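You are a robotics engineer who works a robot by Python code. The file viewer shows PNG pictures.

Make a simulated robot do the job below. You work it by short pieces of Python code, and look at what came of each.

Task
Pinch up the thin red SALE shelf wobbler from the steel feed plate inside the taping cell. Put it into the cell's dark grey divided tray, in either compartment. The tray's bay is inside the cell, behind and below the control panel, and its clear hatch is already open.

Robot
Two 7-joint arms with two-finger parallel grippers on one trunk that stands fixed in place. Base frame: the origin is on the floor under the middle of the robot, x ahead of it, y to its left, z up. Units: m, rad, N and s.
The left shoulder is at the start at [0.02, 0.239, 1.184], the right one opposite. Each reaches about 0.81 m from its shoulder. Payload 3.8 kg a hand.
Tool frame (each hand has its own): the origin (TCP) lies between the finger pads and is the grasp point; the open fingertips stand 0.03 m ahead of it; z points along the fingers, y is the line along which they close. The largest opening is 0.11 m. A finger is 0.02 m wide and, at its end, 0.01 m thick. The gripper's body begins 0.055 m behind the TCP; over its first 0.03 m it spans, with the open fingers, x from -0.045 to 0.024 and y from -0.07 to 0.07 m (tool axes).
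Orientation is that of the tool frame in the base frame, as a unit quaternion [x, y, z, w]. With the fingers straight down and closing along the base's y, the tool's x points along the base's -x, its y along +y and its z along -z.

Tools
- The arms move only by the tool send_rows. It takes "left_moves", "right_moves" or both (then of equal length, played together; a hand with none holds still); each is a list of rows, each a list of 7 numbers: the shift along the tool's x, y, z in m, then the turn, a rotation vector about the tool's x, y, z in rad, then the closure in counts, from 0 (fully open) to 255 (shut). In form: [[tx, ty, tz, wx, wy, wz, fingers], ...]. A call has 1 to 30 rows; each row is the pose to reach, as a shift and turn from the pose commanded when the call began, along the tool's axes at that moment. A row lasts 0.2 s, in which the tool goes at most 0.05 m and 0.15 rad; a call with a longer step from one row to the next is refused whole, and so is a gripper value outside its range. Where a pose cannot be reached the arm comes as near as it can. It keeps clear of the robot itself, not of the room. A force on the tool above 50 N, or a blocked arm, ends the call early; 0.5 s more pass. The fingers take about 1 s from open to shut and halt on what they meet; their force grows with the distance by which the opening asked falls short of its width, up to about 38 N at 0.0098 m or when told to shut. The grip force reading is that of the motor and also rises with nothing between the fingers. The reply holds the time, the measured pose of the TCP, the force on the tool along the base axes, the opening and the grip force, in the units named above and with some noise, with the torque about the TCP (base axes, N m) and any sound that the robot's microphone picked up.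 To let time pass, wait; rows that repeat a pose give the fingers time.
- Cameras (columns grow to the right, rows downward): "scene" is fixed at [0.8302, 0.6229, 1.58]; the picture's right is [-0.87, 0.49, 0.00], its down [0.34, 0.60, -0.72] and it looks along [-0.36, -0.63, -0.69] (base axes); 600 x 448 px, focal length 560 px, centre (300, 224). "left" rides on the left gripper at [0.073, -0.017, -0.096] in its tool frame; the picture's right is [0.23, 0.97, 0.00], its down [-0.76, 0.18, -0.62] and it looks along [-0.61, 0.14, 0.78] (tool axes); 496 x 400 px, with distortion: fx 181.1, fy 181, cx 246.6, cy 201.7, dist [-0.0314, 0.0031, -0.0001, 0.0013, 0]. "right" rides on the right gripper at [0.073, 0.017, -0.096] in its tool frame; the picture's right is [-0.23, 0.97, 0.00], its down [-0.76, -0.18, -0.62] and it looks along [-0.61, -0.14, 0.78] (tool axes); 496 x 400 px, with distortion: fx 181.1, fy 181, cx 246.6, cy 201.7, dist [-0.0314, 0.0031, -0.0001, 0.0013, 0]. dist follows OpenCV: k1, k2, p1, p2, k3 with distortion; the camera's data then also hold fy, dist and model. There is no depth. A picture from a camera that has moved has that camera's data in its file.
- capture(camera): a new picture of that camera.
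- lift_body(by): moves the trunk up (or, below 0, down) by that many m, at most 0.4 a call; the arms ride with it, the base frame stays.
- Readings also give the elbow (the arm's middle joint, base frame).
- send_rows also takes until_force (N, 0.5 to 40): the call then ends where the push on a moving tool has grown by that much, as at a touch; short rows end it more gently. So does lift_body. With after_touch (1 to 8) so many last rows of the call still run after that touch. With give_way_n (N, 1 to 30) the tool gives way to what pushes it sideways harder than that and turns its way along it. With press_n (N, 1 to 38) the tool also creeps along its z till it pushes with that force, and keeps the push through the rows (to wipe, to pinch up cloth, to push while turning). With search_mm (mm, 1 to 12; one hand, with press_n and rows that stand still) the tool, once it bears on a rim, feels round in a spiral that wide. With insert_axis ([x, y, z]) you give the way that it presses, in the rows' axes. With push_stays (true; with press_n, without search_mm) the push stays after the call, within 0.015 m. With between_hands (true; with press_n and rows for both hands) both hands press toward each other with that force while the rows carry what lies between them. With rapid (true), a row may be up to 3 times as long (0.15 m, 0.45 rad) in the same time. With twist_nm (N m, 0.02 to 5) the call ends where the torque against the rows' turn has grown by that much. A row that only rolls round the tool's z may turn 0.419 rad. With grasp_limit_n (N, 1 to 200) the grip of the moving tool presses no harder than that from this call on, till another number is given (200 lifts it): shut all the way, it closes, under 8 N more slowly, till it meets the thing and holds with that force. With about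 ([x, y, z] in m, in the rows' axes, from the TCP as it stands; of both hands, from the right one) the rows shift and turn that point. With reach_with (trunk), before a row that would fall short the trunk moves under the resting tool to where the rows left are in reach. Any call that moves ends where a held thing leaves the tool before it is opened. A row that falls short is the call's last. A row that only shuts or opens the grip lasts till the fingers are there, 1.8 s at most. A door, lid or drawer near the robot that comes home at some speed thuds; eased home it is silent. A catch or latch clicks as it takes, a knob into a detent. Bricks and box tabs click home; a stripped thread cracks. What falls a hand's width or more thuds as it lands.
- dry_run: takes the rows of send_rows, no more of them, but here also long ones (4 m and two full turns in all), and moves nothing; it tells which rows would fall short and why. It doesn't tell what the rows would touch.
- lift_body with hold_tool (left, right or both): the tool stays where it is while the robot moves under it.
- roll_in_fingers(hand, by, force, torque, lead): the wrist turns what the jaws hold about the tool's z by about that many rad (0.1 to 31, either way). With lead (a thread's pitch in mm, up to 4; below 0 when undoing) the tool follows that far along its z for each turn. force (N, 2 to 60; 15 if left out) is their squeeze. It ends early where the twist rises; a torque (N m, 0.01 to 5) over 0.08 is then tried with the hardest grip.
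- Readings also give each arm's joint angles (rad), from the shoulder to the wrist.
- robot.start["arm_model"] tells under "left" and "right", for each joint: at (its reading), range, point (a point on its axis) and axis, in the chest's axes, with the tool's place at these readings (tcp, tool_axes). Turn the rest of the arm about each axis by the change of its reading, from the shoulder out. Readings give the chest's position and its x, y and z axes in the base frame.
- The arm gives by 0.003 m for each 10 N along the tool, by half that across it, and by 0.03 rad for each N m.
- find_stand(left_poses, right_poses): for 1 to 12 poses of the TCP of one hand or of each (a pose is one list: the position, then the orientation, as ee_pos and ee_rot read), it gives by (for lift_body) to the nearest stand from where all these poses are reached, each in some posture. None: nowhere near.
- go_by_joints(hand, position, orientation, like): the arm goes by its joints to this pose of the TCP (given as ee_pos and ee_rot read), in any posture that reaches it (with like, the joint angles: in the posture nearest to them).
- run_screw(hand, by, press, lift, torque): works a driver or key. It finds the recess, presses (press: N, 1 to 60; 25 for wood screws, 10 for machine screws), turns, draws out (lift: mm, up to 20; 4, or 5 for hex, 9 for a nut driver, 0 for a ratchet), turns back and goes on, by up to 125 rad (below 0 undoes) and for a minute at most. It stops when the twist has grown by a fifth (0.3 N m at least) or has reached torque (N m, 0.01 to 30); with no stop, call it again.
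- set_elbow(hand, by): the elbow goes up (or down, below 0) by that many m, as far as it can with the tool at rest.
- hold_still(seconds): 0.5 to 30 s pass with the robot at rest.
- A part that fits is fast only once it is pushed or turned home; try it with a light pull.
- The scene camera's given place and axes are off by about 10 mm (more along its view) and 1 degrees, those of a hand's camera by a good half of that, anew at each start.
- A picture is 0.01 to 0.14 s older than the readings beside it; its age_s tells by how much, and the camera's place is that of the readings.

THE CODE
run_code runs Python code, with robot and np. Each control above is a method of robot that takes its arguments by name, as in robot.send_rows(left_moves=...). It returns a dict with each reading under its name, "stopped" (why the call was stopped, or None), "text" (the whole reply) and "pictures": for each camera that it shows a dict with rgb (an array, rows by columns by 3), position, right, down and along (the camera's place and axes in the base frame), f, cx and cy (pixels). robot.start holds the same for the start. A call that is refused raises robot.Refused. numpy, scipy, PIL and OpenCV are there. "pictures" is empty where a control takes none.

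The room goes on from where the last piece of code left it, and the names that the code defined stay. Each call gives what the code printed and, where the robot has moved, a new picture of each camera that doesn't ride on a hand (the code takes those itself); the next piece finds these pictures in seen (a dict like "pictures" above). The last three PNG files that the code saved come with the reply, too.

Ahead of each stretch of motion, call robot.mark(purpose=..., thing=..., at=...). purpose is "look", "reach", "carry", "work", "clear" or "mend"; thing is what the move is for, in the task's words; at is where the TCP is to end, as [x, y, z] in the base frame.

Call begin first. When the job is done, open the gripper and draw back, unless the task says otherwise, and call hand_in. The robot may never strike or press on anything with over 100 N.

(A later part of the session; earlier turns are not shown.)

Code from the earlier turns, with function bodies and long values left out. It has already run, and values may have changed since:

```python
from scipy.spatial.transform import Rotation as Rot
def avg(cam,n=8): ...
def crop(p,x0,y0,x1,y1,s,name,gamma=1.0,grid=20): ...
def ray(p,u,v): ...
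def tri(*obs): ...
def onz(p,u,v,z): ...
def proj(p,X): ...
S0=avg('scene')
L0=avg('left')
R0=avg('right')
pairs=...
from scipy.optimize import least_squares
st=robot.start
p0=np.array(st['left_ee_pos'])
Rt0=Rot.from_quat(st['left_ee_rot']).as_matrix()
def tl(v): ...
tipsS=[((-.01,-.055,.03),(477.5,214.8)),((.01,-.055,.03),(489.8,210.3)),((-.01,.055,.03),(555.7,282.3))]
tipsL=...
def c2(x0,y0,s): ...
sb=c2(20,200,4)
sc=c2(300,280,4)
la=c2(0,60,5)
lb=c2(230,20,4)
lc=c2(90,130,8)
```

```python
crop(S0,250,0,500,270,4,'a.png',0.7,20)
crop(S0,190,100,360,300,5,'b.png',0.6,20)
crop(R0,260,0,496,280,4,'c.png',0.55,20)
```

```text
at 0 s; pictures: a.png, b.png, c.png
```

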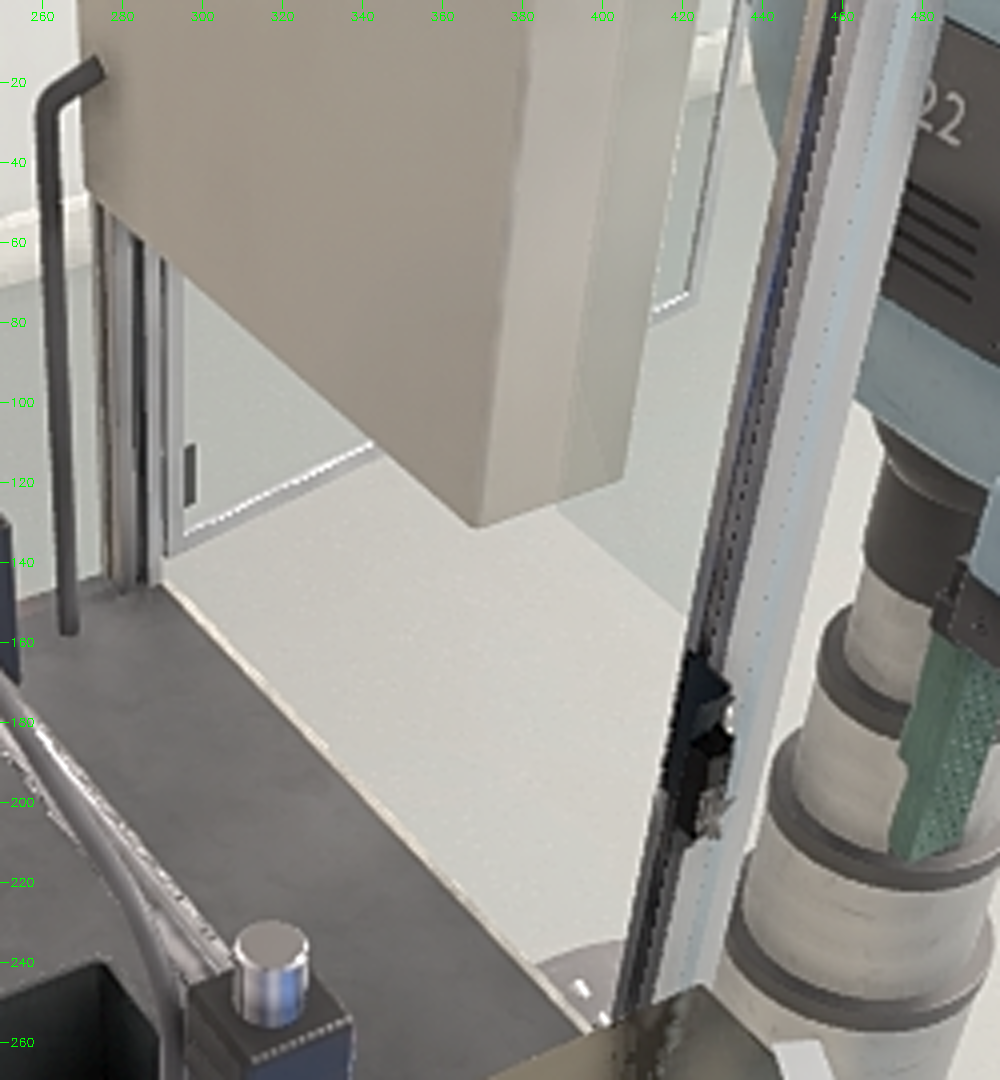

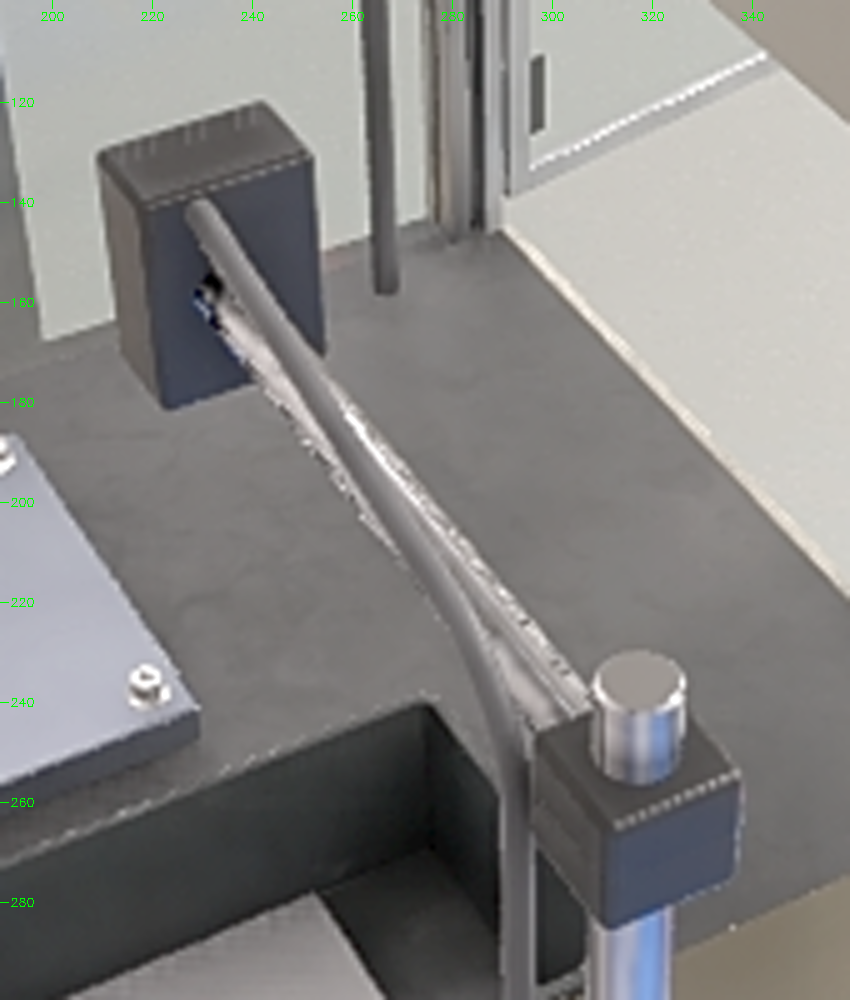

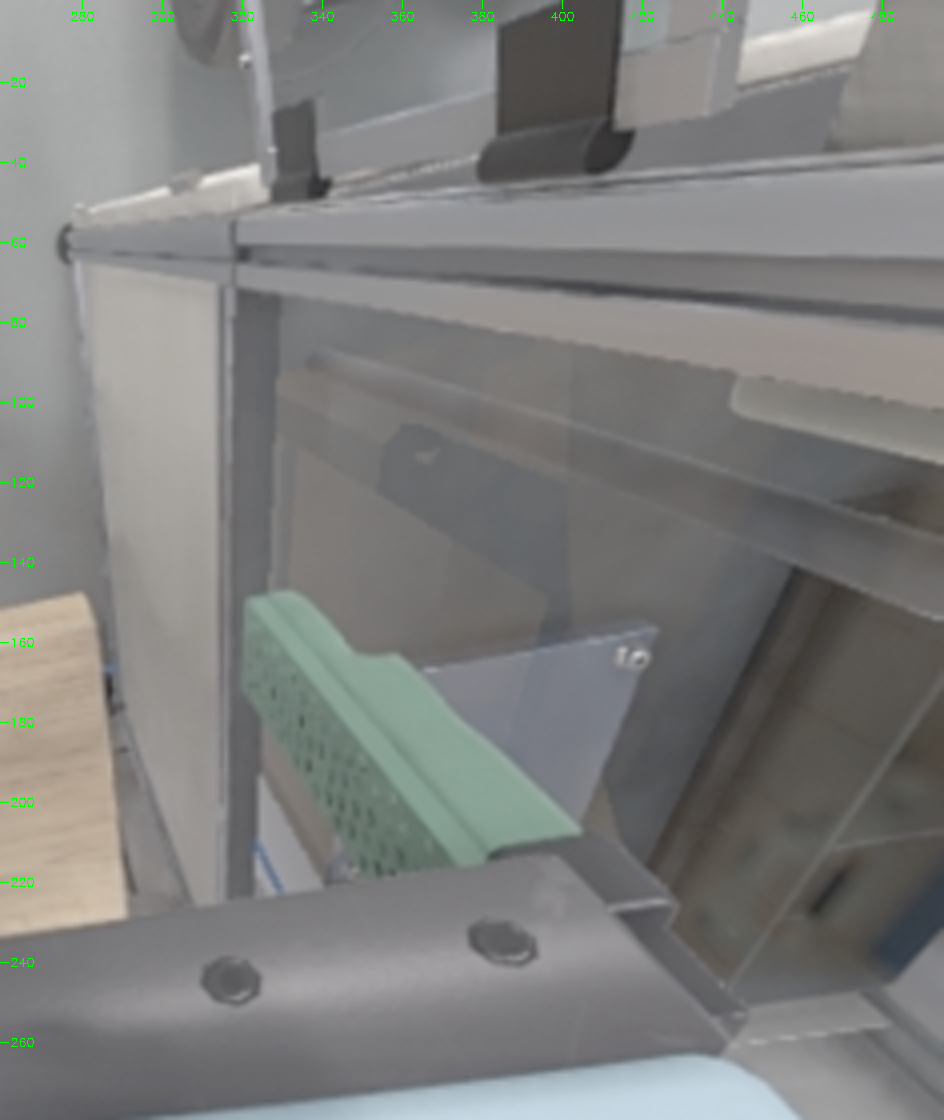

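```python
sa=c2(250,0,4);sd=c2(190,100,5);rc=c2(260,0,4)
def adj(p,d):
    q=dict(p);R=Rot.from_rotvec(d[3:]).as_matrix()
    B=np.stack([p['right'],p['down'],p['along']],1);U,_,Vt=np.linalg.svd(B);B=R@U@Vt
    q['position']=p['position']+d[:3];q['right'],q['down'],q['along']=B.T
    return q
pairs.pop('bp2',None)
names=list(pairs)
robs={'bp1':rc(656,626),'scr1':rc(638,656),'trayFR':rc(797,568),'divR':rc(838,848)}
pR=np.array(st['right_ee_pos']);RR=Rot.from_quat(st['right_ee_rot']).as_matrix()
tipsR=[((.01,.055,.03),rc(246,600)),((-.01,.055,.03),rc(243,692))]
vert=[(sa(811,0),sa(615,1005)),(sa(940,10),sa(715,985)),(sa(698,5),sa(623,478)),(sd(639,680),sb(1165,968)),(sa(47,120),sa(68,630)),(sd(100,160),sd(122,348))]
ylines=[(sa(163,587),sa(585,1030)),(sa(87,190),sa(478,528)),((424.8,245.3),(512.5,332.5))]
xlines=[(sb(1010,161),sb(150,509)),(sc(850,212),sc(265,541)),(sb(245,783),sb(1140,383))]
groups=[['TL','TR','BR','BL','stemL','plateC'],['scr1','scr2','scr3'],['trayFR','divR'],['stk1','stk2','stk3'],['bs1','bs2'],['paper','tape']]
X0=np.array([tri((S0,*pairs[k][0]),(L0,*pairs[k][1]))[0] for k in names])
def res(x):
    S=adj(S0,x[:6]);L=adj(L0,x[6:12]);R=adj(R0,x[12:18]);yaw=x[18];X=x[19:].reshape(-1,3);r=[]
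    r+=list(x[:3]/.012)+list(x[3:6]/.017)+list(x[6:9]/.005)+list(x[9:12]/.01)+list(x[12:15]/.005)+list(x[15:18]/.01)
    r+=list(((proj(S,X)-[pairs[k][0] for k in names])/.7).ravel())
    r+=list(((proj(L,X)-[pairs[k][1] for k in names])/.7).ravel())
    for k,uv in robs.items(): r+=list((proj(R,X[names.index(k)])[0]-uv)/1)
    for v,uv in tipsS: r+=list((proj(S,tl(v))[0]-uv)/1.5)
    for v,uv in tipsL: r+=list((proj(L,tl(v))[0]-uv)/1.2)
    for v,uv in tipsR: r+=list((proj(R,pR+RR@v)[0]-uv)/1.2)
    for ls,d in [(vert,[0,0,1]),(xlines,[np.cos(yaw),np.sin(yaw),0]),(ylines,[-np.sin(yaw),np.cos(yaw),0])]:
        for a,b in ls:
            n=np.cross(ray(S,*a)[1],ray(S,*b)[1]);r.append(n@d*560/1.0)
    for g in groups:
        z=np.array([X[names.index(k),2] for k in g]);r+=list((z-z.mean())/.001)
    return np.array(r)
sol=least_squares(res,np.r_[np.zeros(19),X0.ravel()],loss='soft_l1',x_scale=0.01)
x=sol.x;print(x[:19].round(4),sol.cost,np.abs(sol.fun).max())
cov=np.linalg.inv(sol.jac.T@sol.jac);sdv=np.sqrt(np.diag(cov));print(sdv[:19].round(4))
S=adj(S0,x[:6]);L=adj(L0,x[6:12]);Rr=adj(R0,x[12:18]);XX=dict(zip(names,x[19:].reshape(-1,3)))
for i,k in enumerate(names): print(k,XX[k].round(4),sdv[19+3*i:22+3*i].round(4))
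print(sol.fun.round(1))
```

```text
[ 0.001   0.0183 -0.0006  0.0079 -0.0009 -0.0063  0.003  -0.0032  0.0012
  0.0007  0.0094  0.0054  0.0001 -0.0047  0.0046  0.007   0.0077  0.0038
  0.0021] 66.92492223307737 53.06170692078206
[0.0042 0.0036 0.0042 0.0043 0.0041 0.0068 0.0011 0.001  0.0011 0.0046
 0.0063 0.0064 0.0027 0.002  0.005  0.0104 0.0098 0.0068 0.008 ]
TL [0.3796 0.2866 0.9021] [0.0019 0.0018 0.0029]
TR [0.3173 0.3174 0.9024] [0.002  0.0018 0.003 ]
BR [0.3471 0.3804 0.9022] [0.0019 0.0016 0.0029]
BL [0.4102 0.3498 0.9024] [0.0018 0.0015 0.0029]
stemL [0.3218 0.2219 0.9023] [0.0022 0.0023 0.003 ]
plateC [0.3251 0.3824 0.9022] [0.0019 0.0016 0.003 ]
rail [0.3731 0.284  0.9144] [0.0019 0.0019 0.0034]
bp1 [ 0.5582 -0.1204  0.7597] [0.004  0.0045 0.0046]
scr1 [ 0.5745 -0.1358  0.7734] [0.0041 0.0044 0.0044]
scr2 [ 0.7404 -0.1357  0.7732] [0.0046 0.0049 0.0046]
scr3 [ 0.7409 -0.3044  0.7732] [0.0054 0.0062 0.0046]
trayFR [ 0.5107 -0.0108  0.8403] [0.0032 0.0044 0.0045]
divR [ 0.7159 -0.006   0.8427] [0.0038 0.0044 0.0045]
paper [ 0.5636 -0.0047  0.7676] [0.0035 0.0043 0.0048]
tape [0.6262 0.046  0.7674] [0.0034 0.0039 0.0048]
noz [0.5514 0.3053 0.9151] [0.0021 0.0019 0.0031]
stk1 [0.565  0.3316 0.9096] [0.0022 0.002  0.0031]
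stk2 [0.7148 0.2318 0.91  ] [0.003  0.003  0.0032]
stk3 [0.7133 0.3295 0.9099] [0.0029 0.0026 0.0032]
bs1 [0.3515 0.4327 0.9174] [0.0018 0.0015 0.0029]
bs2 [0.4349 0.4297 0.9169] [0.0018 0.0014 0.0029]
bs3 [0.4012 0.4888 0.9172] [0.0019 0.0016 0.0031]
bcorner [0.3195 0.4169 0.9105] [0.002  0.0017 0.0034]
brk [0.4195 0.4788 0.9111] [0.0019 0.0015 0.0031]
brk2 [0.4182 0.5038 1.0653] [0.0013 0.0012 0.0017]
[ 0.1  1.5 -0.   0.5 -0.1 -0.4  0.6 -0.6  0.2  0.1  0.9  0.5  0.  -0.9
  0.9  0.7  0.8  0.4  0.2 -0.2  0.   0.3  0.4  0.1 -0.2  0.1 -0.1  0.1
  0.2 -0.1  0.4  0.3  0.7  0.4 -0.1 -0.1  0.1  0.3  0.1 -0.2 -1.  -0.3
 -0.2  0.2 -0.3 -0.1  0.  -0.3 -0.1 -0.1  0.5  0.1 -0.3 -0.1  0.2  0.3
  0.   0.4  0.1 -0.3 -0.5 -0.1 -0.5 -0.1  0.1  0.  -0.1 -0.  -0.1  0.2
 -0.2 -0.1 -0.5  0.2  0.2 -0.2  0.1 -0.1 -0.2  0.1 -0.6  0.1 -0.7  1.2
  0.4 -0.7 -0.4  0.2  0.1  0.1 -0.2 -0.   0.6 -0.9  0.4 -0.4  0.3  0.2
  0.3 -0.1 -0.8  0.6  0.6 -0.6 -1.4  0.2 -0.3 -0.2  0.2  0.3  0.9 -0.1
  0.7 -0.1 -0.1  0.   0.1 -0.  -0.3 -0.3 -0.1  0.9 53.1 -0.1 -1.1 -0.6
 -0.2  0.2  0.7 -0.8 -0.2 -0.1  0.4 -0.1 -0.   0.3 -0.1 -0.7 -0.2  0.8
 -0.2  0.   0.   0.1  0.6 -0.5  0.1 -0.4  0.6  0.4  0.8 -0.3  0.7  0.6
  0.3 -0.5 -0.1  0.1 -0.1  0.1  0.1 -0.1  0.1 -0.  -0.1 -1.2  1.2 -0.2
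  0.2  0.   0.2 -0.2  0.1 -0.1]
at 0 s; pictures: none, as the robot has not moved
```

```python
robs.pop('trayFR')
sol=least_squares(res,x,loss='soft_l1',x_scale=0.01);x=sol.x;print(x[:19].round(4),sol.cost,np.abs(sol.fun).max())
S=adj(S0,x[:6]);L=adj(L0,x[6:12]);Rr=adj(R0,x[12:18]);XX=dict(zip(names,x[19:].reshape(-1,3)))
for k in names: print(k,XX[k].round(4))
zp=XX['TL'][2]
print('stem end',onz(S,442.2,260.3,zp),onz(S,454.5,259.3,zp))
s1=c2(380,220,6);l1=c2(100,0,6)
print('stem base',onz(S,*s1(463,490),zp),onz(S,*s1(540,484),zp),onz(L,*l1(574,290),zp),onz(L,*l1(613,215),zp))
print('plate',onz(S,424.8,245.3,zp),onz(S,512.5,332.5,zp),onz(S,*sc(265,541),zp),onz(L,*la(683,490),zp))
print('edge cross',onz(S,*s1(507,383),zp),onz(L,*l1(505,107),zp))
zt=XX['divR'][2]
print('tray',[onz(S,*sb(*u),zt) for u in [(1022,160),(135,515),(225,795),(722,568),(600,331)]],onz(L,*la(622,262),zt))
for zd in [.74,.745,.75]:
    print('deck',zd,onz(S,*sa(163,587),zd),onz(S,*sa(585,1030),zd),onz(L,*lb(110,5),zd),onz(L,*lb(680,207),zd),onz(S,*sb(839,188),zd),onz(S,*sb(468,335),zd))
```

```text
[ 0.0019  0.0179  0.0001  0.0074 -0.0012 -0.0084  0.0029 -0.0029  0.0012
  0.      0.0092  0.003   0.0011 -0.0031  0.0016  0.001   0.0024  0.0059
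 -0.0003] 11.761724142992705 1.4929220713264075
TL [0.3794 0.2865 0.9021]
TR [0.3171 0.3175 0.9023]
BR [0.3471 0.3805 0.9021]
BL [0.4102 0.3497 0.9023]
stemL [0.3214 0.2218 0.9023]
plateC [0.3251 0.3825 0.9021]
rail [0.3729 0.2839 0.9144]
bp1 [ 0.5575 -0.1231  0.7581]
scr1 [ 0.5737 -0.1381  0.7723]
scr2 [ 0.7398 -0.138   0.7723]
scr3 [ 0.74   -0.3072  0.7723]
trayFR [ 0.5096 -0.0091  0.8427]
divR [ 0.7155 -0.0074  0.8431]
paper [ 0.5629 -0.0058  0.7673]
tape [0.6258 0.0449 0.7671]
noz [0.5514 0.3048 0.915 ]
stk1 [0.5651 0.3311 0.9095]
stk2 [0.7148 0.2308 0.9099]
stk3 [0.7136 0.3287 0.9097]
bs1 [0.3517 0.4328 0.9172]
bs2 [0.4351 0.4296 0.9167]
bs3 [0.4015 0.4889 0.917 ]
bcorner [0.3196 0.4171 0.9104]
brk [0.4197 0.4788 0.9109]
brk2 [0.4184 0.5039 1.0653]
stem end [0.3211 0.2216 0.9021] [0.3021 0.2299 0.9021]
stem base [0.3572 0.298  0.9021] [0.3389 0.3063 0.9021] [0.3576 0.2981 0.9021] [0.3394 0.3071 0.9021]
plate [0.3241 0.1807 0.9021] [0.3253 0.3824 0.9021] [0.5834 0.3814 0.9021] [0.5838 0.1779 0.9021]
edge cross [0.3234 0.2766 0.9021] [0.3242 0.278  0.9021]
tray [array([ 0.5105, -0.008 ,  0.8431]), array([ 0.9088, -0.0083,  0.8431]), array([0.9079, 0.1317, 0.8431]), array([0.7164, 0.1305, 0.8431]), array([ 0.7153, -0.007 ,  0.8431])] [0.507  0.133  0.8431]
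deck 0.74 [ 0.2771 -0.3708  0.74  ] [0.2753 0.0674 0.74  ] [0.28   0.3903 0.74  ] [0.2829 0.7616 0.74  ] [ 0.5575 -0.1278  0.74  ] [ 0.7556 -0.1271  0.74  ]
deck 0.745 [ 0.2804 -0.3648  0.745 ] [0.2786 0.0708 0.745 ] [0.2807 0.3902 0.745 ] [0.2836 0.7582 0.745 ] [ 0.5591 -0.1232  0.745 ] [ 0.756  -0.1225  0.745 ]
deck 0.75 [ 0.2837 -0.3588  0.75  ] [0.2819 0.0742 0.75  ] [0.2814 0.3902 0.75  ] [0.2843 0.7547 0.75  ] [ 0.5607 -0.1187  0.75  ] [ 0.7565 -0.1179  0.75  ]
at 0 s; pictures: none, as the robot has not moved
```

```python
def onx(p,u,v,xx):
    o,d=ray(p,u,v);return (o+d*(xx-o[0])/d[0]).round(4)
def ony(p,u,v,yy):
    o,d=ray(p,u,v);return (o+d*(yy-o[1])/d[1]).round(4)
for n,u in [('post left',sa(615,1005)),('post mid',sa(655,1000)),('post right',sa(715,985)),('post left top',sa(811,0)),('post mid top',sa(856,0)),('post right top',sa(940,10)),('latch',sa(733,720)),('latch2',sa(725,830))]:
    print(n,[onx(S,*u,xx) for xx in (.26,.28,.31,.32)])
for n,u in [('panel in corner',sa(478,528)),('panel out corner',sa(623,478)),('panel glass',sa(555,505))]:
    print(n,[ony(S,*u,yy) for yy in (0,.04,.08,.1)])
print('panel far',[ony(S,*sa(87,190),yy) for yy in (-.33,-.3,-.25)])
print('cable foot',onz(S,*sa(68,632),.745))
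cf=onz(S,*sa(68,632),.745);print('cable in',ony(S,*sa(100,65),cf[1]))
print('glass lower edge',[onx(S,*u,.29) for u in (sa(555,507),sa(685,615))])
pb=onz(L,*lb(342,618),.912);print('pole base',pb)
print('pole',ony(S,*sd(639,680),pb[1]),ony(S,*sb(1165,968),pb[1]))
crop(L0,330,0,496,320,3,'a.png',0.7)
crop(S0,230,330,420,448,6,'b.png',0.6)
crop(L0,190,150,340,260,7,'c.png',0.7)
r=robot.dry_run(left_moves=[[0.065,-0.07,0.2,0,0,2.02,70]]);print(r)
```

```text
post left [array([0.26  , 0.0697, 0.7527]), array([0.28  , 0.0897, 0.7816]), array([0.31  , 0.1196, 0.825 ]), array([0.32  , 0.1296, 0.8394])]
post mid [array([0.26  , 0.0959, 0.7804]), array([0.28  , 0.1149, 0.8083]), array([0.31  , 0.1435, 0.8502]), array([0.32  , 0.153 , 0.8642])]
post right [array([0.26  , 0.1312, 0.8229]), array([0.28  , 0.149 , 0.8494]), array([0.31  , 0.1757, 0.8891]), array([0.32  , 0.1846, 0.9023])]
post left top [array([0.26  , 0.072 , 1.2644]), array([0.28  , 0.0919, 1.2754]), array([0.31  , 0.1217, 1.292 ]), array([0.32  , 0.1316, 1.2975])]
post mid top [array([0.26  , 0.0928, 1.2718]), array([0.28  , 0.1119, 1.2826]), array([0.31  , 0.1407, 1.2987]), array([0.32  , 0.1503, 1.3041])]
post right top [array([0.26  , 0.1301, 1.2817]), array([0.28  , 0.148 , 1.2921]), array([0.31  , 0.1748, 1.3078]), array([0.32  , 0.1837, 1.313 ])]
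latch [array([0.26  , 0.1072, 0.966 ]), array([0.28  , 0.1258, 0.9875]), array([0.31  , 0.1538, 1.0197]), array([0.32  , 0.1631, 1.0304])]
latch2 [array([0.26  , 0.1163, 0.9093]), array([0.28  , 0.1347, 0.9327]), array([0.31  , 0.1622, 0.9679]), array([0.32  , 0.1713, 0.9796])]
panel in corner [array([0.3248, 0.    , 1.0231]), array([0.3564, 0.04  , 1.0578]), array([0.3881, 0.08  , 1.0926]), array([0.4039, 0.1   , 1.11  ])]
panel out corner [array([0.2463, 0.    , 1.023 ]), array([0.2829, 0.04  , 1.0578]), array([0.3194, 0.08  , 1.0925]), array([0.3377, 0.1   , 1.1099])]
panel glass [array([0.2834, 0.    , 1.0211]), array([0.3176, 0.04  , 1.056 ]), array([0.3519, 0.08  , 1.0909]), array([0.369 , 0.1   , 1.1083])]
panel far [array([ 0.3415, -0.33  ,  1.0402]), array([ 0.3567, -0.3   ,  1.0569]), array([ 0.3819, -0.25  ,  1.0847])]
cable foot [ 0.3535 -0.3531  0.745 ]
cable in [ 0.3199 -0.3531  1.0928]
glass lower edge [array([0.29  , 0.0079, 1.0269]), array([0.29  , 0.0973, 1.0268])]
pole base [0.5264 0.5908 0.912 ]
pole [0.8002 0.5908 1.5205] [0.8001 0.5908 1.4517]
{'stopped': None, 'text': 'every row is in reach', 'every row is in reach': '', 'pictures': {}}
at 0 s; pictures: scene, a.png, b.png, c.png
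```

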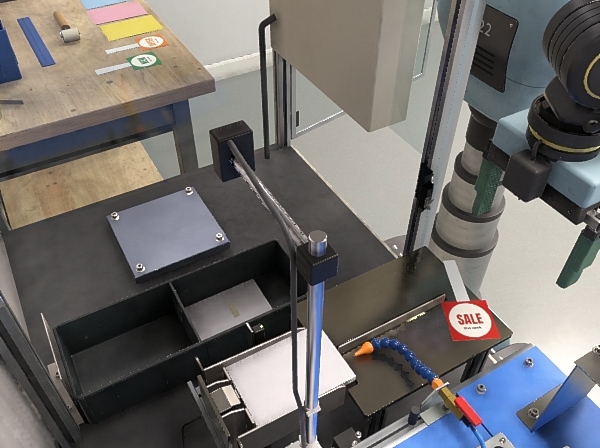

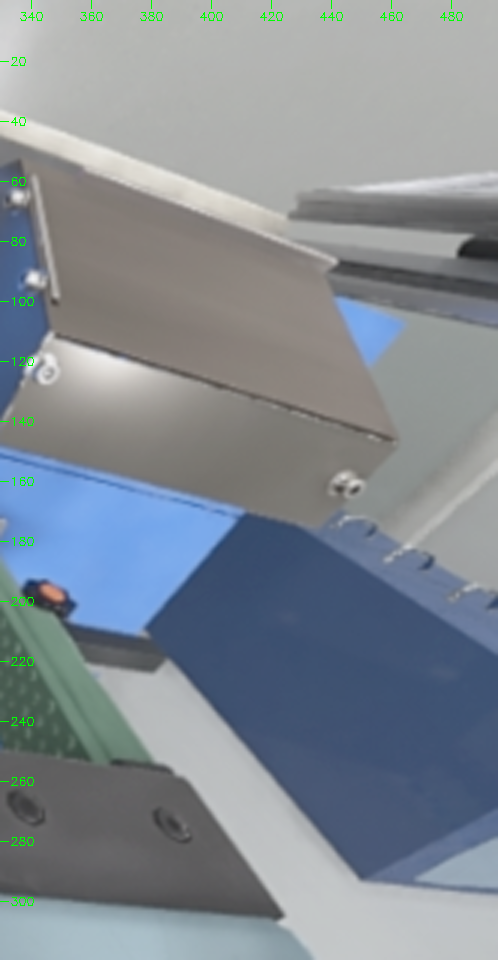

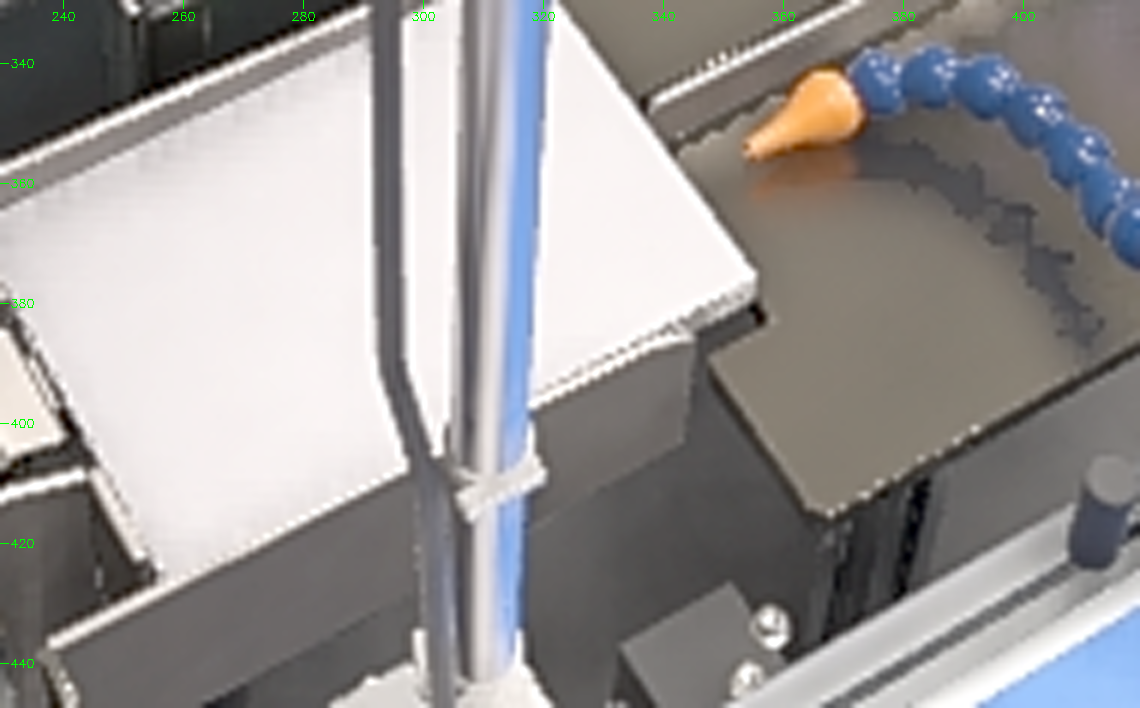

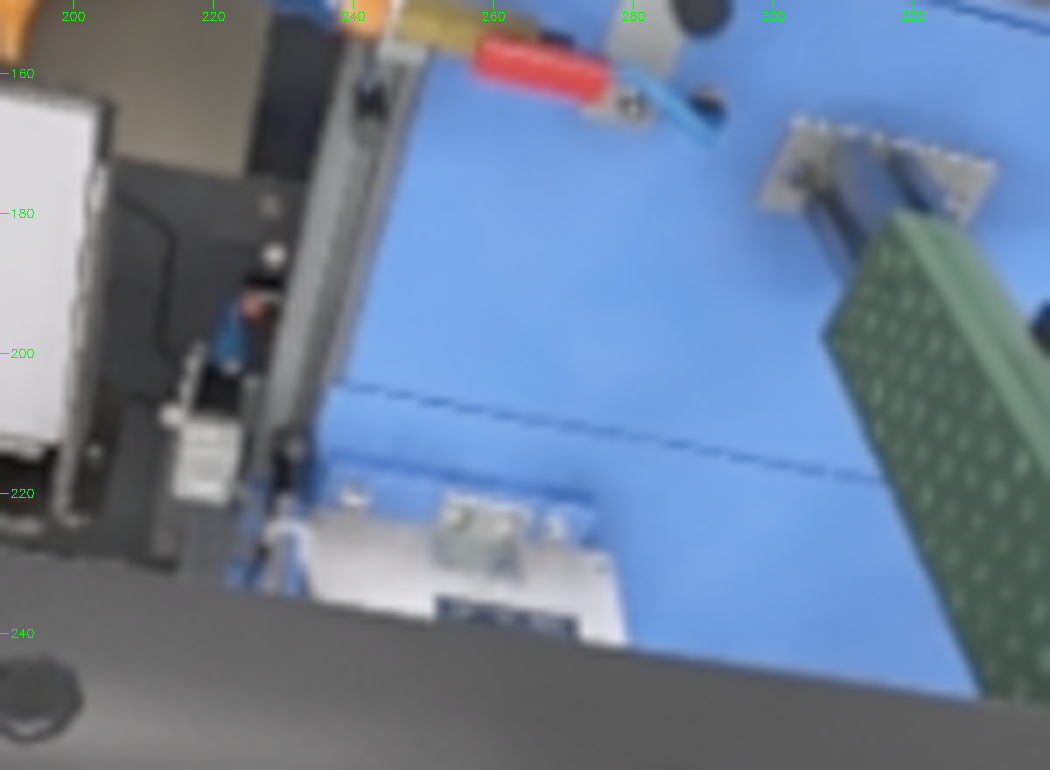

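```python
for z in (.75,.76,.77): print('door bottom',onz(S,*sa(168,555),z),onz(S,*sa(700,307),z))
print('door top (right cam)',[ony(Rr,*rc(740,60),yy) for yy in (-.36,-.38,-.40)])
print('post corner right cam',onz(Rr,*rc(238,248),.745),onz(Rr,*rc(238,222),.745),onz(Rr,*rc(238,288),.745))
print('table corner',tri((S,214,79),(Rr,281,149)))
M=st['arm_model']['left']
def fk(q,ch=(0,-0.0012,1.1841)):
    R=np.eye(3);t=np.zeros(3);pts=[];ax=[]
    for i in range(7):
        p=np.array(M['point'][i]);a=np.array(M['axis'][i]);a=a/np.linalg.norm(a)
        pts.append(R@p+t+ch);ax.append(R@a)
        Ri=Rot.from_rotvec(a*(q[i]-M['at'][i])).as_matrix()
        t=R@(p-Ri@p)+t;R=R@Ri
    return R@M['tcp']+t+ch,R@np.array(M['tool_axes']).T,np.array(pts),np.array(ax)
print(fk(st['left_joint angles'])[:3])
RD=np.diag([-1.,1,-1])
def Ryaw(deg,pitch=0): return Rot.from_euler('z',deg,degrees=True).as_matrix()@Rot.from_euler('y',-pitch,degrees=True).as_matrix()@RD
lo,hi=np.array(M['range']).T
def ik(p,R,q0,ch,ez=None):
    def f(q):
        a,b,pts,_=fk(q,ch);r=list((a-p)*100)+list(Rot.from_matrix(b@R.T).as_rotvec()*30)+list((q-q0)*.01)
        if ez is not None:r.append((pts[3][2]-ez)*5)
        return r
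    s=least_squares(f,np.clip(q0,lo+1e-3,hi-1e-3),bounds=(lo,hi));return s.x
def postd(pts):
    P=np.vstack([np.linspace(pts[i],pts[i+1],25) for i in (1,2,3,4,5)]+[np.linspace(pts[3],pts[5],25)])
    d=np.maximum(np.abs(P[:,:2]-[.295,.135])-.015,0);return np.linalg.norm(d,axis=1).min()
q0=np.array(st['left_joint angles'])
for chz in (1.184,1.14,1.10):
  for pitch in (0,10,20):
    ch=(0,0,chz);R=Ryaw(0,pitch);tip=np.array([.562,.062,.771+.035*np.sin(np.radians(pitch))]);p=tip-R[:,2]*.03
    w=p-R[:,2]*.19
    out=[]
    for de in (-.06,-.03,0,.03,.06):
        q=ik(p,R,q0,ch,(chz+w[2])/2+de);a,b,pts,_=fk(q,ch);out.append(round(postd(pts),3))
        if de==0:qq=q;e=pts[3]
    print(chz,pitch,out,qq.round(2),e.round(3))
```

```text
door bottom [ 0.2643 -0.387   0.75  ] [-0.2286 -0.466   0.75  ]
door bottom [ 0.2711 -0.3747  0.76  ] [-0.2158 -0.4527  0.76  ]
door bottom [ 0.278  -0.3623  0.77  ] [-0.2031 -0.4394  0.77  ]
door top (right cam) [array([ 0.2628, -0.36  ,  0.9792]), array([ 0.2623, -0.38  ,  1.0041]), array([ 0.2619, -0.4   ,  1.029 ])]
post corner right cam [ 0.2926 -0.4005  0.745 ] [ 0.2817 -0.4006  0.745 ] [ 0.3102 -0.4004  0.745 ]
table corner (array([ 0.4023, -0.5142,  0.8922]), [0.0036, 0.0036])
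(array([0.42804488, 0.40269255, 1.18998852]), array([[-9.99999314e-01, -1.02355645e-03, -5.77926845e-04],
       [-1.02360156e-03,  9.99999483e-01,  7.77851388e-05],
       [ 5.77836923e-04,  7.83766523e-05, -9.99999835e-01]]), array([[0.02      , 0.1686    , 1.1841    ],
       [0.02      , 0.2376    , 1.1841    ],
       [0.06170076, 0.32344992, 1.19969096],
       [0.18197983, 0.51039492, 1.2486808 ],
       [0.26928321, 0.49390161, 1.29381338],
       [0.42815466, 0.40269677, 1.37998849],
       [0.42812288, 0.40269555, 1.3249885 ]]))
1.184 0 [np.float64(0.043), np.float64(0.064), np.float64(0.07), np.float64(0.064), np.float64(0.039)] [ 1.28  0.04 -1.72  0.71  1.5  -1.25  0.71] [0.329 0.222 1.087]
1.184 10 [np.float64(0.078), np.float64(0.089), np.float64(0.094), np.float64(0.094), np.float64(0.088)] [ 1.28  0.18 -1.72  1.05  1.27 -1.16  0.97] [0.328 0.267 1.089]
1.184 20 [np.float64(0.081), np.float64(0.089), np.float64(0.094), np.float64(0.096), np.float64(0.094)] [ 1.28  0.26 -1.74  1.26  1.02 -1.11  1.19] [0.324 0.293 1.087]
1.14 0 [np.float64(0.068), np.float64(0.082), np.float64(0.088), np.float64(0.085), np.float64(0.067)] [ 1.35  0.1  -1.68  0.85  1.49 -1.33  0.77] [0.335 0.242 1.065]
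1.14 10 [np.float64(0.09), np.float64(0.098), np.float64(0.103), np.float64(0.103), np.float64(0.098)] [ 1.35  0.22 -1.69  1.14  1.29 -1.24  0.99] [0.333 0.28  1.067]
1.14 20 [np.float64(0.089), np.float64(0.096), np.float64(0.1), np.float64(0.101), np.float64(0.099)] [ 1.34  0.29 -1.7   1.35  1.06 -1.19  1.19] [0.328 0.304 1.065]
1.1 0 [np.float64(0.081), np.float64(0.093), np.float64(0.097), np.float64(0.095), np.float64(0.083)] [ 1.41  0.14 -1.65  0.93  1.5  -1.39  0.81] [0.339 0.253 1.045]
1.1 10 [np.float64(0.097), np.float64(0.105), np.float64(0.108), np.float64(0.108), np.float64(0.104)] [ 1.41  0.24 -1.66  1.21  1.32 -1.31  1.01] [0.336 0.288 1.047]
1.1 20 [np.float64(0.094), np.float64(0.1), np.float64(0.103), np.float64(0.104), np.float64(0.102)] [ 1.4   0.32 -1.67  1.41  1.11 -1.25  1.19] [0.331 0.311 1.045]
at 0 s; pictures: none, as the robot has not moved
```

```python
print('bracket',[ony(L,*lb(*u),.504) for u in [(429,133),(470,365),(389,511)]])
def cnt(w): return float(np.clip(255*(1-w/.11),0,255))
def pose(r): return np.array(r['left_ee_pos']),Rot.from_quat(r['left_ee_rot']).as_matrix()
def rows(base,poses):
    p,R=base
    return [list(map(float,np.r_[R.T@(np.array(a)-p),Rot.from_matrix(R.T@B).as_rotvec(),g])) for a,B,g in poses]
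def ease(n,ramp=.25):
    t=(np.arange(n)+.5)/n;v=np.minimum(1,np.minimum(t,1-t)/ramp);return np.cumsum(v)/v.sum()
def line(base,p1,R1,g0,g1,n):
    p,R=base;w=Rot.from_matrix(R1@R.T).as_rotvec()
    return [(p+(np.array(p1)-p)*s,Rot.from_rotvec(w*s).as_matrix()@R,g0+(g1-g0)*s) for s in ease(n)]
def show(r):
    print('stopped',r['stopped']);
    for k in r:
        if k.startswith('left') or k in('t','chest position'):print(k,r[k])
dL_t=Rt0.T@x[6:9];dL_r=Rt0.T@x[9:12]
def fixL(p,R): return adj(p,np.r_[R@dL_t,R@dL_r])
cc=np.mean([XX[k] for k in('TL','TR','BR','BL')],0);av=np.array([.434,.901,0])
pre=cc+av*.007+[0,0,.065];Rg=Ryaw(-116)
q=ik(pre-[0,0,.035],Rg,q0+[0,0,0,0,0,0,-2],(0,0,1.184),1.16);print(q.round(2),fk(q)[2].round(3))
mv=rows((p0,Rt0),line((p0,Rt0),pre,Rg,0,cnt(.080),19))
d=robot.dry_run(left_moves=mv);print(d['text'])
if 'every row' in d['text']:
    robot.mark(purpose='reach',thing='red SALE shelf wobbler',at=list(map(float,pre)))
    r=robot.send_rows(left_moves=mv);show(r);print(pre)
    r1=r;L1=avg('left');S1=avg('scene')
    crop(L1,0,0,496,400,2,'a.png',0.7,50);crop(L1,140,60,340,240,5,'b.png',0.8,10)
```

```text
bracket [array([0.3177, 0.504 , 0.9673]), array([0.3739, 0.504 , 1.0678]), array([0.4186, 0.504 , 1.0648])]
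[ 1.37  1.26 -1.55  2.08  1.44 -1.46 -1.2 ] [[0.02  0.169 1.184]
 [0.02  0.238 1.184]
 [0.049 0.33  1.178]
 [0.145 0.536 1.16 ]
 [0.23  0.486 1.145]
 [0.366 0.339 1.122]
 [0.366 0.339 1.067]]
every row is in reach
stopped None
t 4.1
left_ee_pos [0.3665, 0.3391, 0.9676]
left_ee_rot [0.847, 0.531, -0.001, -0.003]
left_contact_force [-0.1, -0.2, -0.4]
left_torque [-0.05, -0.01, 0.0]
left_gripper_width 0.0789
left_grasp_force 0.1
left_joint angles [1.529, 1.267, -1.616, 2.093, 1.518, -1.508, -1.194]
left_elbow [0.1471, 0.5367, 1.1794]
left joints allow a turn about the tool's z of [1.745, -4.189]
chest position [0.0001, -0.0001, 1.1851]
[0.36647196 0.33987121 0.96719944]
at 4 s; pictures: scene, a.png, b.png
```

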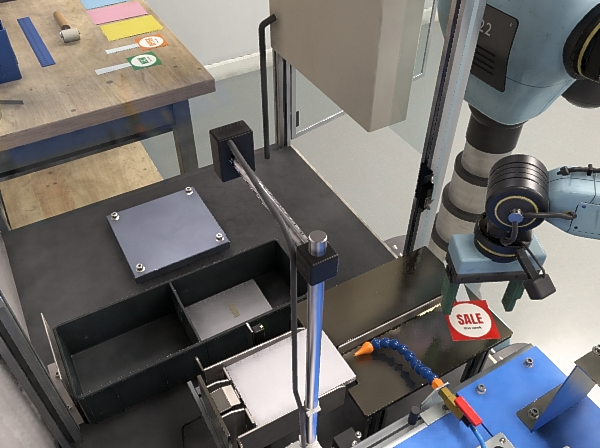

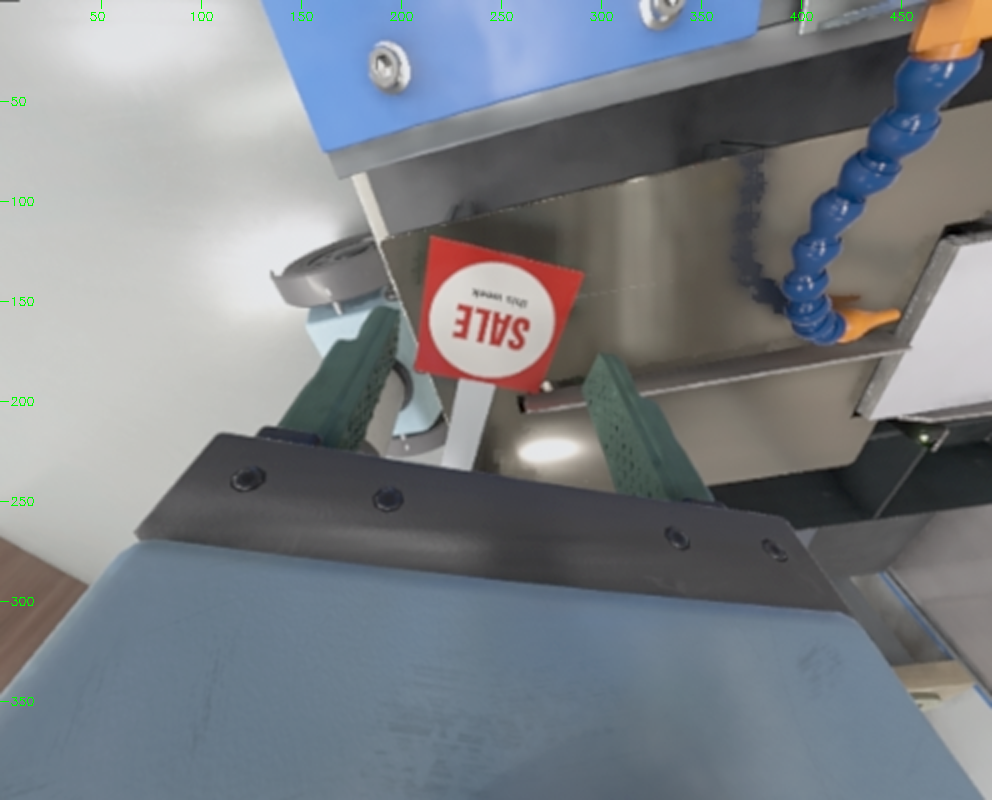

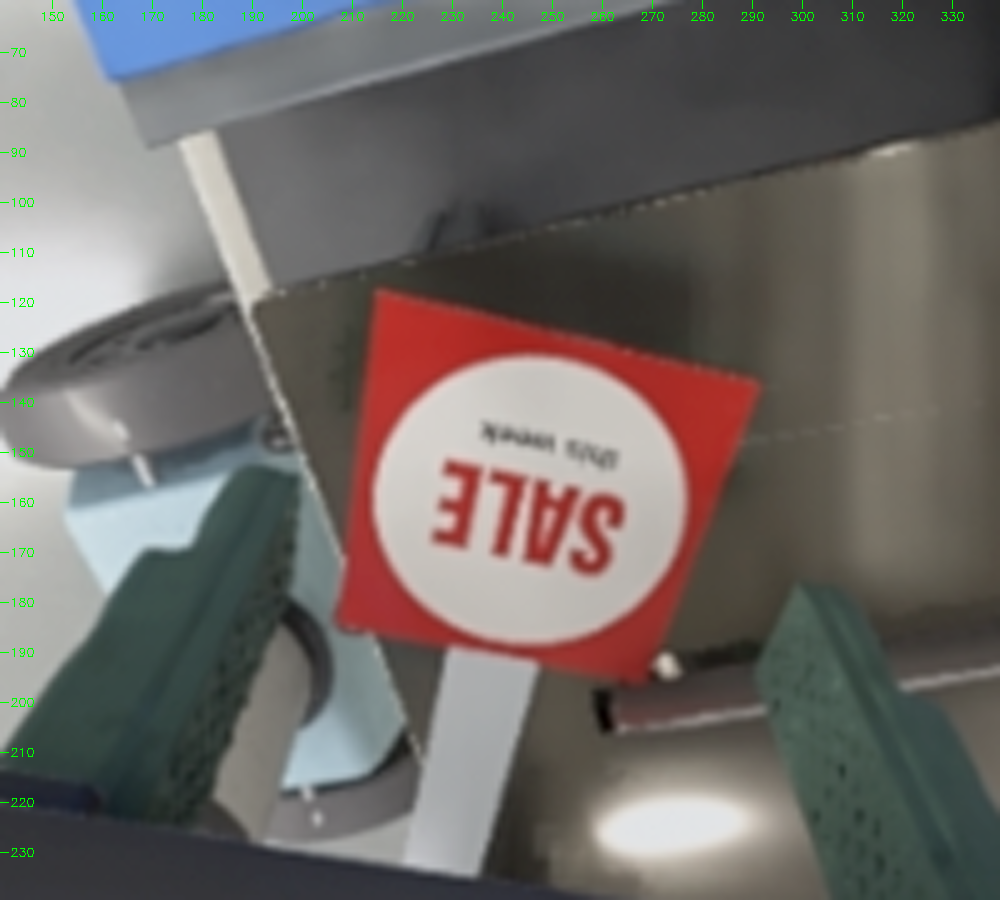

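```python
p1,R1=pose(r1)
m=c2(140,60,5);m2=c2(0,0,2)
o1={'BR':m(376,288),'BL':m(762,381),'TL':m(647,685),'TR':m(334,629),'plateC':m(249,302),'rail':m(614,730),'bs1':m2(383,65),'noz':m2(900,315),'bcorner':m(108,81)}
L1c=fixL(L1,R1)
for k,uv in o1.items(): print(k,XX[k].round(4),onz(L1c,*uv,XX[k][2]),tri((L1c,*uv),(L,*pairs[k][1]),(S,*pairs[k][0])))
tips1=[((.01,-.0395,.03),m(300,476)),((-.01,-.0395,.03),m(291,588)),((.01,.0395,.03),m(800,583)),((-.01,.0395,.03),m(756,676))]
for v,uv in tips1: print(proj(L1c,p1+R1@v),uv)
def res2(x):
    r=list(res(x));X=x[19:-6].reshape(-1,3) if False else None
    return r
def res2(y):
    xx=y[:-6];e=y[-6:];r=list(res(xx));X=xx[19:].reshape(-1,3)
    C=adj(L1,np.r_[R1@Rt0.T@xx[6:9],R1@Rt0.T@xx[9:12]]+e)
    C0=adj(L1,np.r_[R1@Rt0.T@xx[6:9],R1@Rt0.T@xx[9:12]])
    r+=list(e[:3]/.0007)+list(e[3:]/.002)
    for k,uv in o1.items(): r+=list((proj(C,X[names.index(k)])[0]-uv)/.6)
    for v,uv in tips1: r+=list((proj(C0,p1+R1@v)[0]-uv)/.8)
    return np.array(r)
s2=least_squares(res2,np.r_[x,np.zeros(6)],loss='soft_l1',x_scale=.01);y=s2.x;print(y[:19].round(4),y[-6:].round(4),s2.cost)
X2=dict(zip(names,y[19:-6].reshape(-1,3)))
for k in ['TL','TR','BR','BL','plateC','trayFR','divR','paper','tape']: print(k,X2[k].round(4),(R1.T@(X2[k]-p1)).round(4))
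crop(S1,420,140,600,360,5,'a.png',0.7)
```

```text
BR [0.3471 0.3805 0.9021] [0.3446 0.3811 0.9021] (array([0.346 , 0.3806, 0.9014]), [0.0015, 0.0008, 0.0011])
BL [0.4102 0.3497 0.9023] [0.4064 0.3517 0.9023] (array([0.4088, 0.3496, 0.8999]), [0.0022, 0.002, 0.0008])
TL [0.3794 0.2865 0.9021] [0.377  0.2897 0.9021] (array([0.3781, 0.2859, 0.8987]), [0.0015, 0.0013, 0.001])
TR [0.3171 0.3175 0.9023] [0.3144 0.3188 0.9023] (array([0.316 , 0.3178, 0.902 ]), [0.0019, 0.0011, 0.001])
plateC [0.3251 0.3825 0.9021] [0.323  0.3838 0.9021] (array([0.3243, 0.3829, 0.9018]), [0.0016, 0.0007, 0.001])
rail [0.3729 0.2839 0.9144] [0.3686 0.2887 0.9144] (array([0.3705, 0.283 , 0.9099]), [0.0027, 0.0023, 0.0019])
bs1 [0.3517 0.4328 0.9172] [0.3491 0.4335 0.9172] (array([0.3509, 0.4331, 0.9179]), [0.0017, 0.0009, 0.0009])
noz [0.5514 0.3048 0.915 ] [0.5422 0.3083 0.915 ] (array([0.5508, 0.3036, 0.9105]), [0.0025, 0.0028, 0.0013])
bcorner [0.3196 0.4171 0.9104] [0.318  0.4176 0.9104] (array([0.3191, 0.4172, 0.9107]), [0.001, 0.001, 0.0004])
[[202.23408887 154.0707382 ]] (199.5, 154.7)
[[200.08980465 177.11310356]] (197.7, 177.1)
[[302.14315276 175.55080657]] (299.5, 176.1)
[[292.58705833 195.30744115]] (290.7, 194.7)
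[ 0.0056  0.0199  0.0035  0.0084 -0.0006 -0.0098  0.0022 -0.0018  0.0025
 -0.      0.0115  0.0028  0.0016 -0.0021  0.0013 -0.0039  0.0045  0.0032
 -0.0011] [ 0.0002  0.      0.0003 -0.0002 -0.0005  0.0001] 21.058340220630463
TL [0.3784 0.2869 0.8993] [-0.0419  0.0339  0.068 ]
TR [0.315  0.3176 0.8998] [-0.0419 -0.0366  0.068 ]
BR [0.3455 0.381  0.8994] [ 0.0285 -0.0367  0.0685]
BL [0.409  0.3505 0.8995] [0.0287 0.0337 0.0679]
plateC [0.3233 0.3836 0.8994] [ 0.0211 -0.0579  0.0686]
trayFR [ 0.5091 -0.0116  0.8393] [-0.2537  0.282   0.1262]
divR [ 0.7168 -0.0099  0.8397] [-0.1617  0.4681  0.1248]
paper [ 0.5628 -0.0082  0.7632] [-0.2274  0.3293  0.202 ]
tape [0.6263 0.0428 0.763 ] [-0.1538  0.3642  0.2021]
at 4 s; pictures: a.png
```

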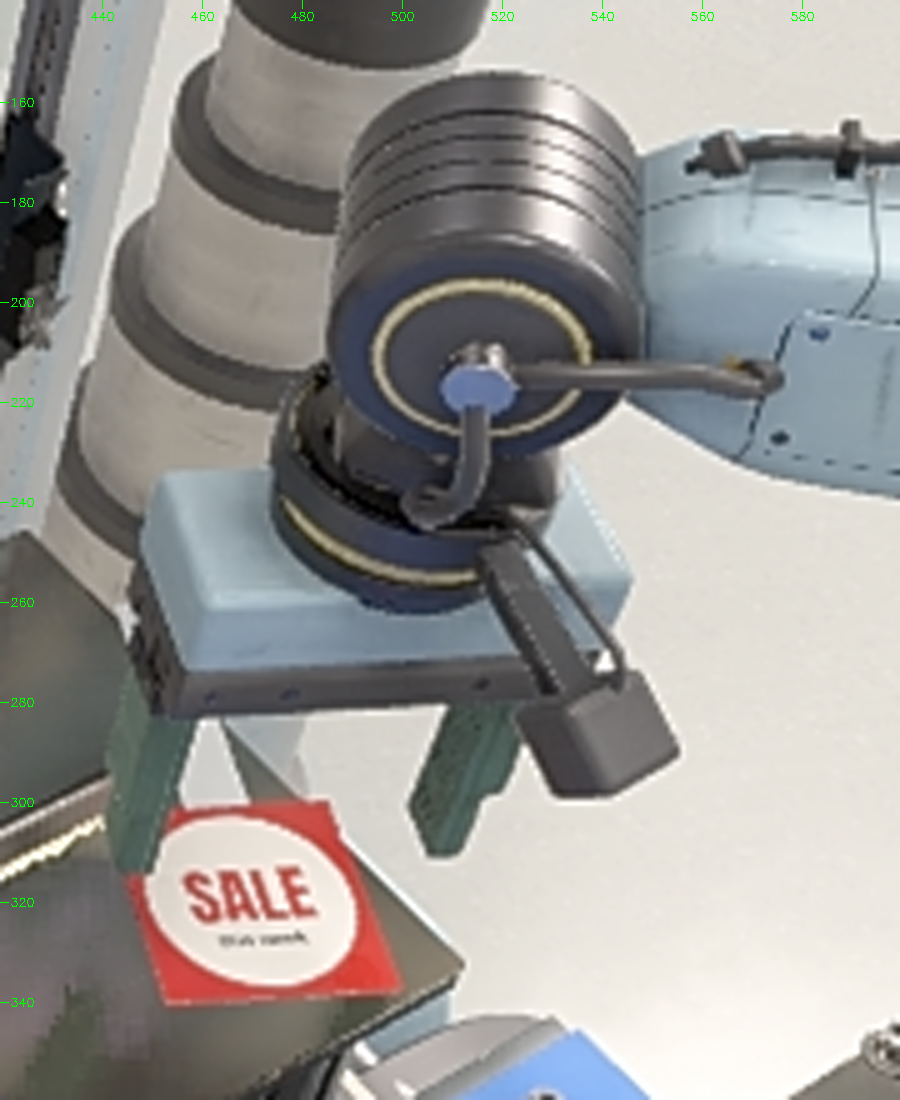

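```python
def meas(n=12):
    rs=[robot.capture(camera='left') for i in range(n)]
    if 'left_ee_pos' not in rs[0]: return None
    return (np.mean([a['left_ee_pos'] for a in rs],0),Rot.from_quat([a['left_ee_rot'] for a in rs]).mean().as_matrix(),
        np.mean([a['left_contact_force'] for a in rs],0),np.mean([a['left_torque'] for a in rs],0),np.std([a['left_ee_rot'] for a in rs],0))
mm=meas();print(mm)
print(R1)
B=lambda p:np.stack([p['right'],p['down'],p['along']],1)
print(B(L1)@(Rt0.T@B(L0)).T)
```

```text
None
[[ 0.43572615  0.90006604 -0.00488303]
 [ 0.90007805 -0.43571014  0.00402249]
 [ 0.00149293 -0.00614781 -0.99997999]]
[[ 0.435958    0.90008225 -0.00308762]
 [ 0.89998351 -0.4359774   0.00453602]
 [ 0.00278944 -0.00479124 -1.00001255]]
at 4 s; pictures: none, as the robot has not moved
```

```python
Rm=Rot.from_matrix(B(L1)@(Rt0.T@B(L0)).T).as_matrix()
tg=p1+R1@np.array([0.0,-0.0014,0]);
poses=[]
for dz,s in [(.004,.2),(.009,.5),(.014,.8),(.019,1),(.024,1),(.028,1),(.031,1),(.033,1)]+[(.034+.001*i,1) for i in range(11)]:
    w=Rot.from_matrix(Rg@Rm.T).as_rotvec()
    poses.append((p1+(tg-p1)*s-[0,0,dz],Rot.from_rotvec(w*s).as_matrix()@Rm,cnt(.080)))
robot.mark(purpose='reach',thing='red SALE shelf wobbler',at=[float(tg[0]),float(tg[1]),0.929])
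r=robot.send_rows(left_moves=rows((p1,Rm),poses),until_force=3);show(r);print(r['text'][:300])
r2=r;L2=avg('left');S2=avg('scene')
crop(L2,160,100,340,250,6,'a.png',0.7,10);crop(S2,410,260,540,360,8,'b.png',0.7,10)
```

```text
stopped stopped in row 13 (left hand): the force on the tool changed by as much as was asked; the commanded pose now lies on the row's line, as far along as the tool got
t 7.3
left_ee_pos [0.3654, 0.3376, 0.929]
left_ee_rot [0.849, 0.529, 0.002, 0.001]
left_contact_force [-0.1, 0.3, 0.6]
left_torque [0.04, 0.02, 0.01]
left_gripper_width 0.0789
left_grasp_force 0.0
left_joint angles [1.478, 1.26, -1.686, 2.082, 1.442, -1.403, -1.196]
left_elbow [0.1439, 0.5373, 1.1708]
left joints allow a turn about the tool's z of [1.745, -4.189]
chest position [0.0006, 0.0001, 1.187]
t: 7.3
left_ee_pos: [0.3654, 0.3376, 0.929]
left_ee_rot: [0.849, 0.529, 0.002, 0.001]
left_contact_force: [-0.1, 0.3, 0.6]
left_torque: [0.04, 0.02, 0.01]
left_gripper_width: 0.0789
left_grasp_force: 0.0
left_joint angles: [1.478, 1.26, -1.686, 2.082, 1.442, -1.403, -1.196]
left_elbow: [0.1439, 0.53
at 7 s; pictures: scene, a.png, b.png
```

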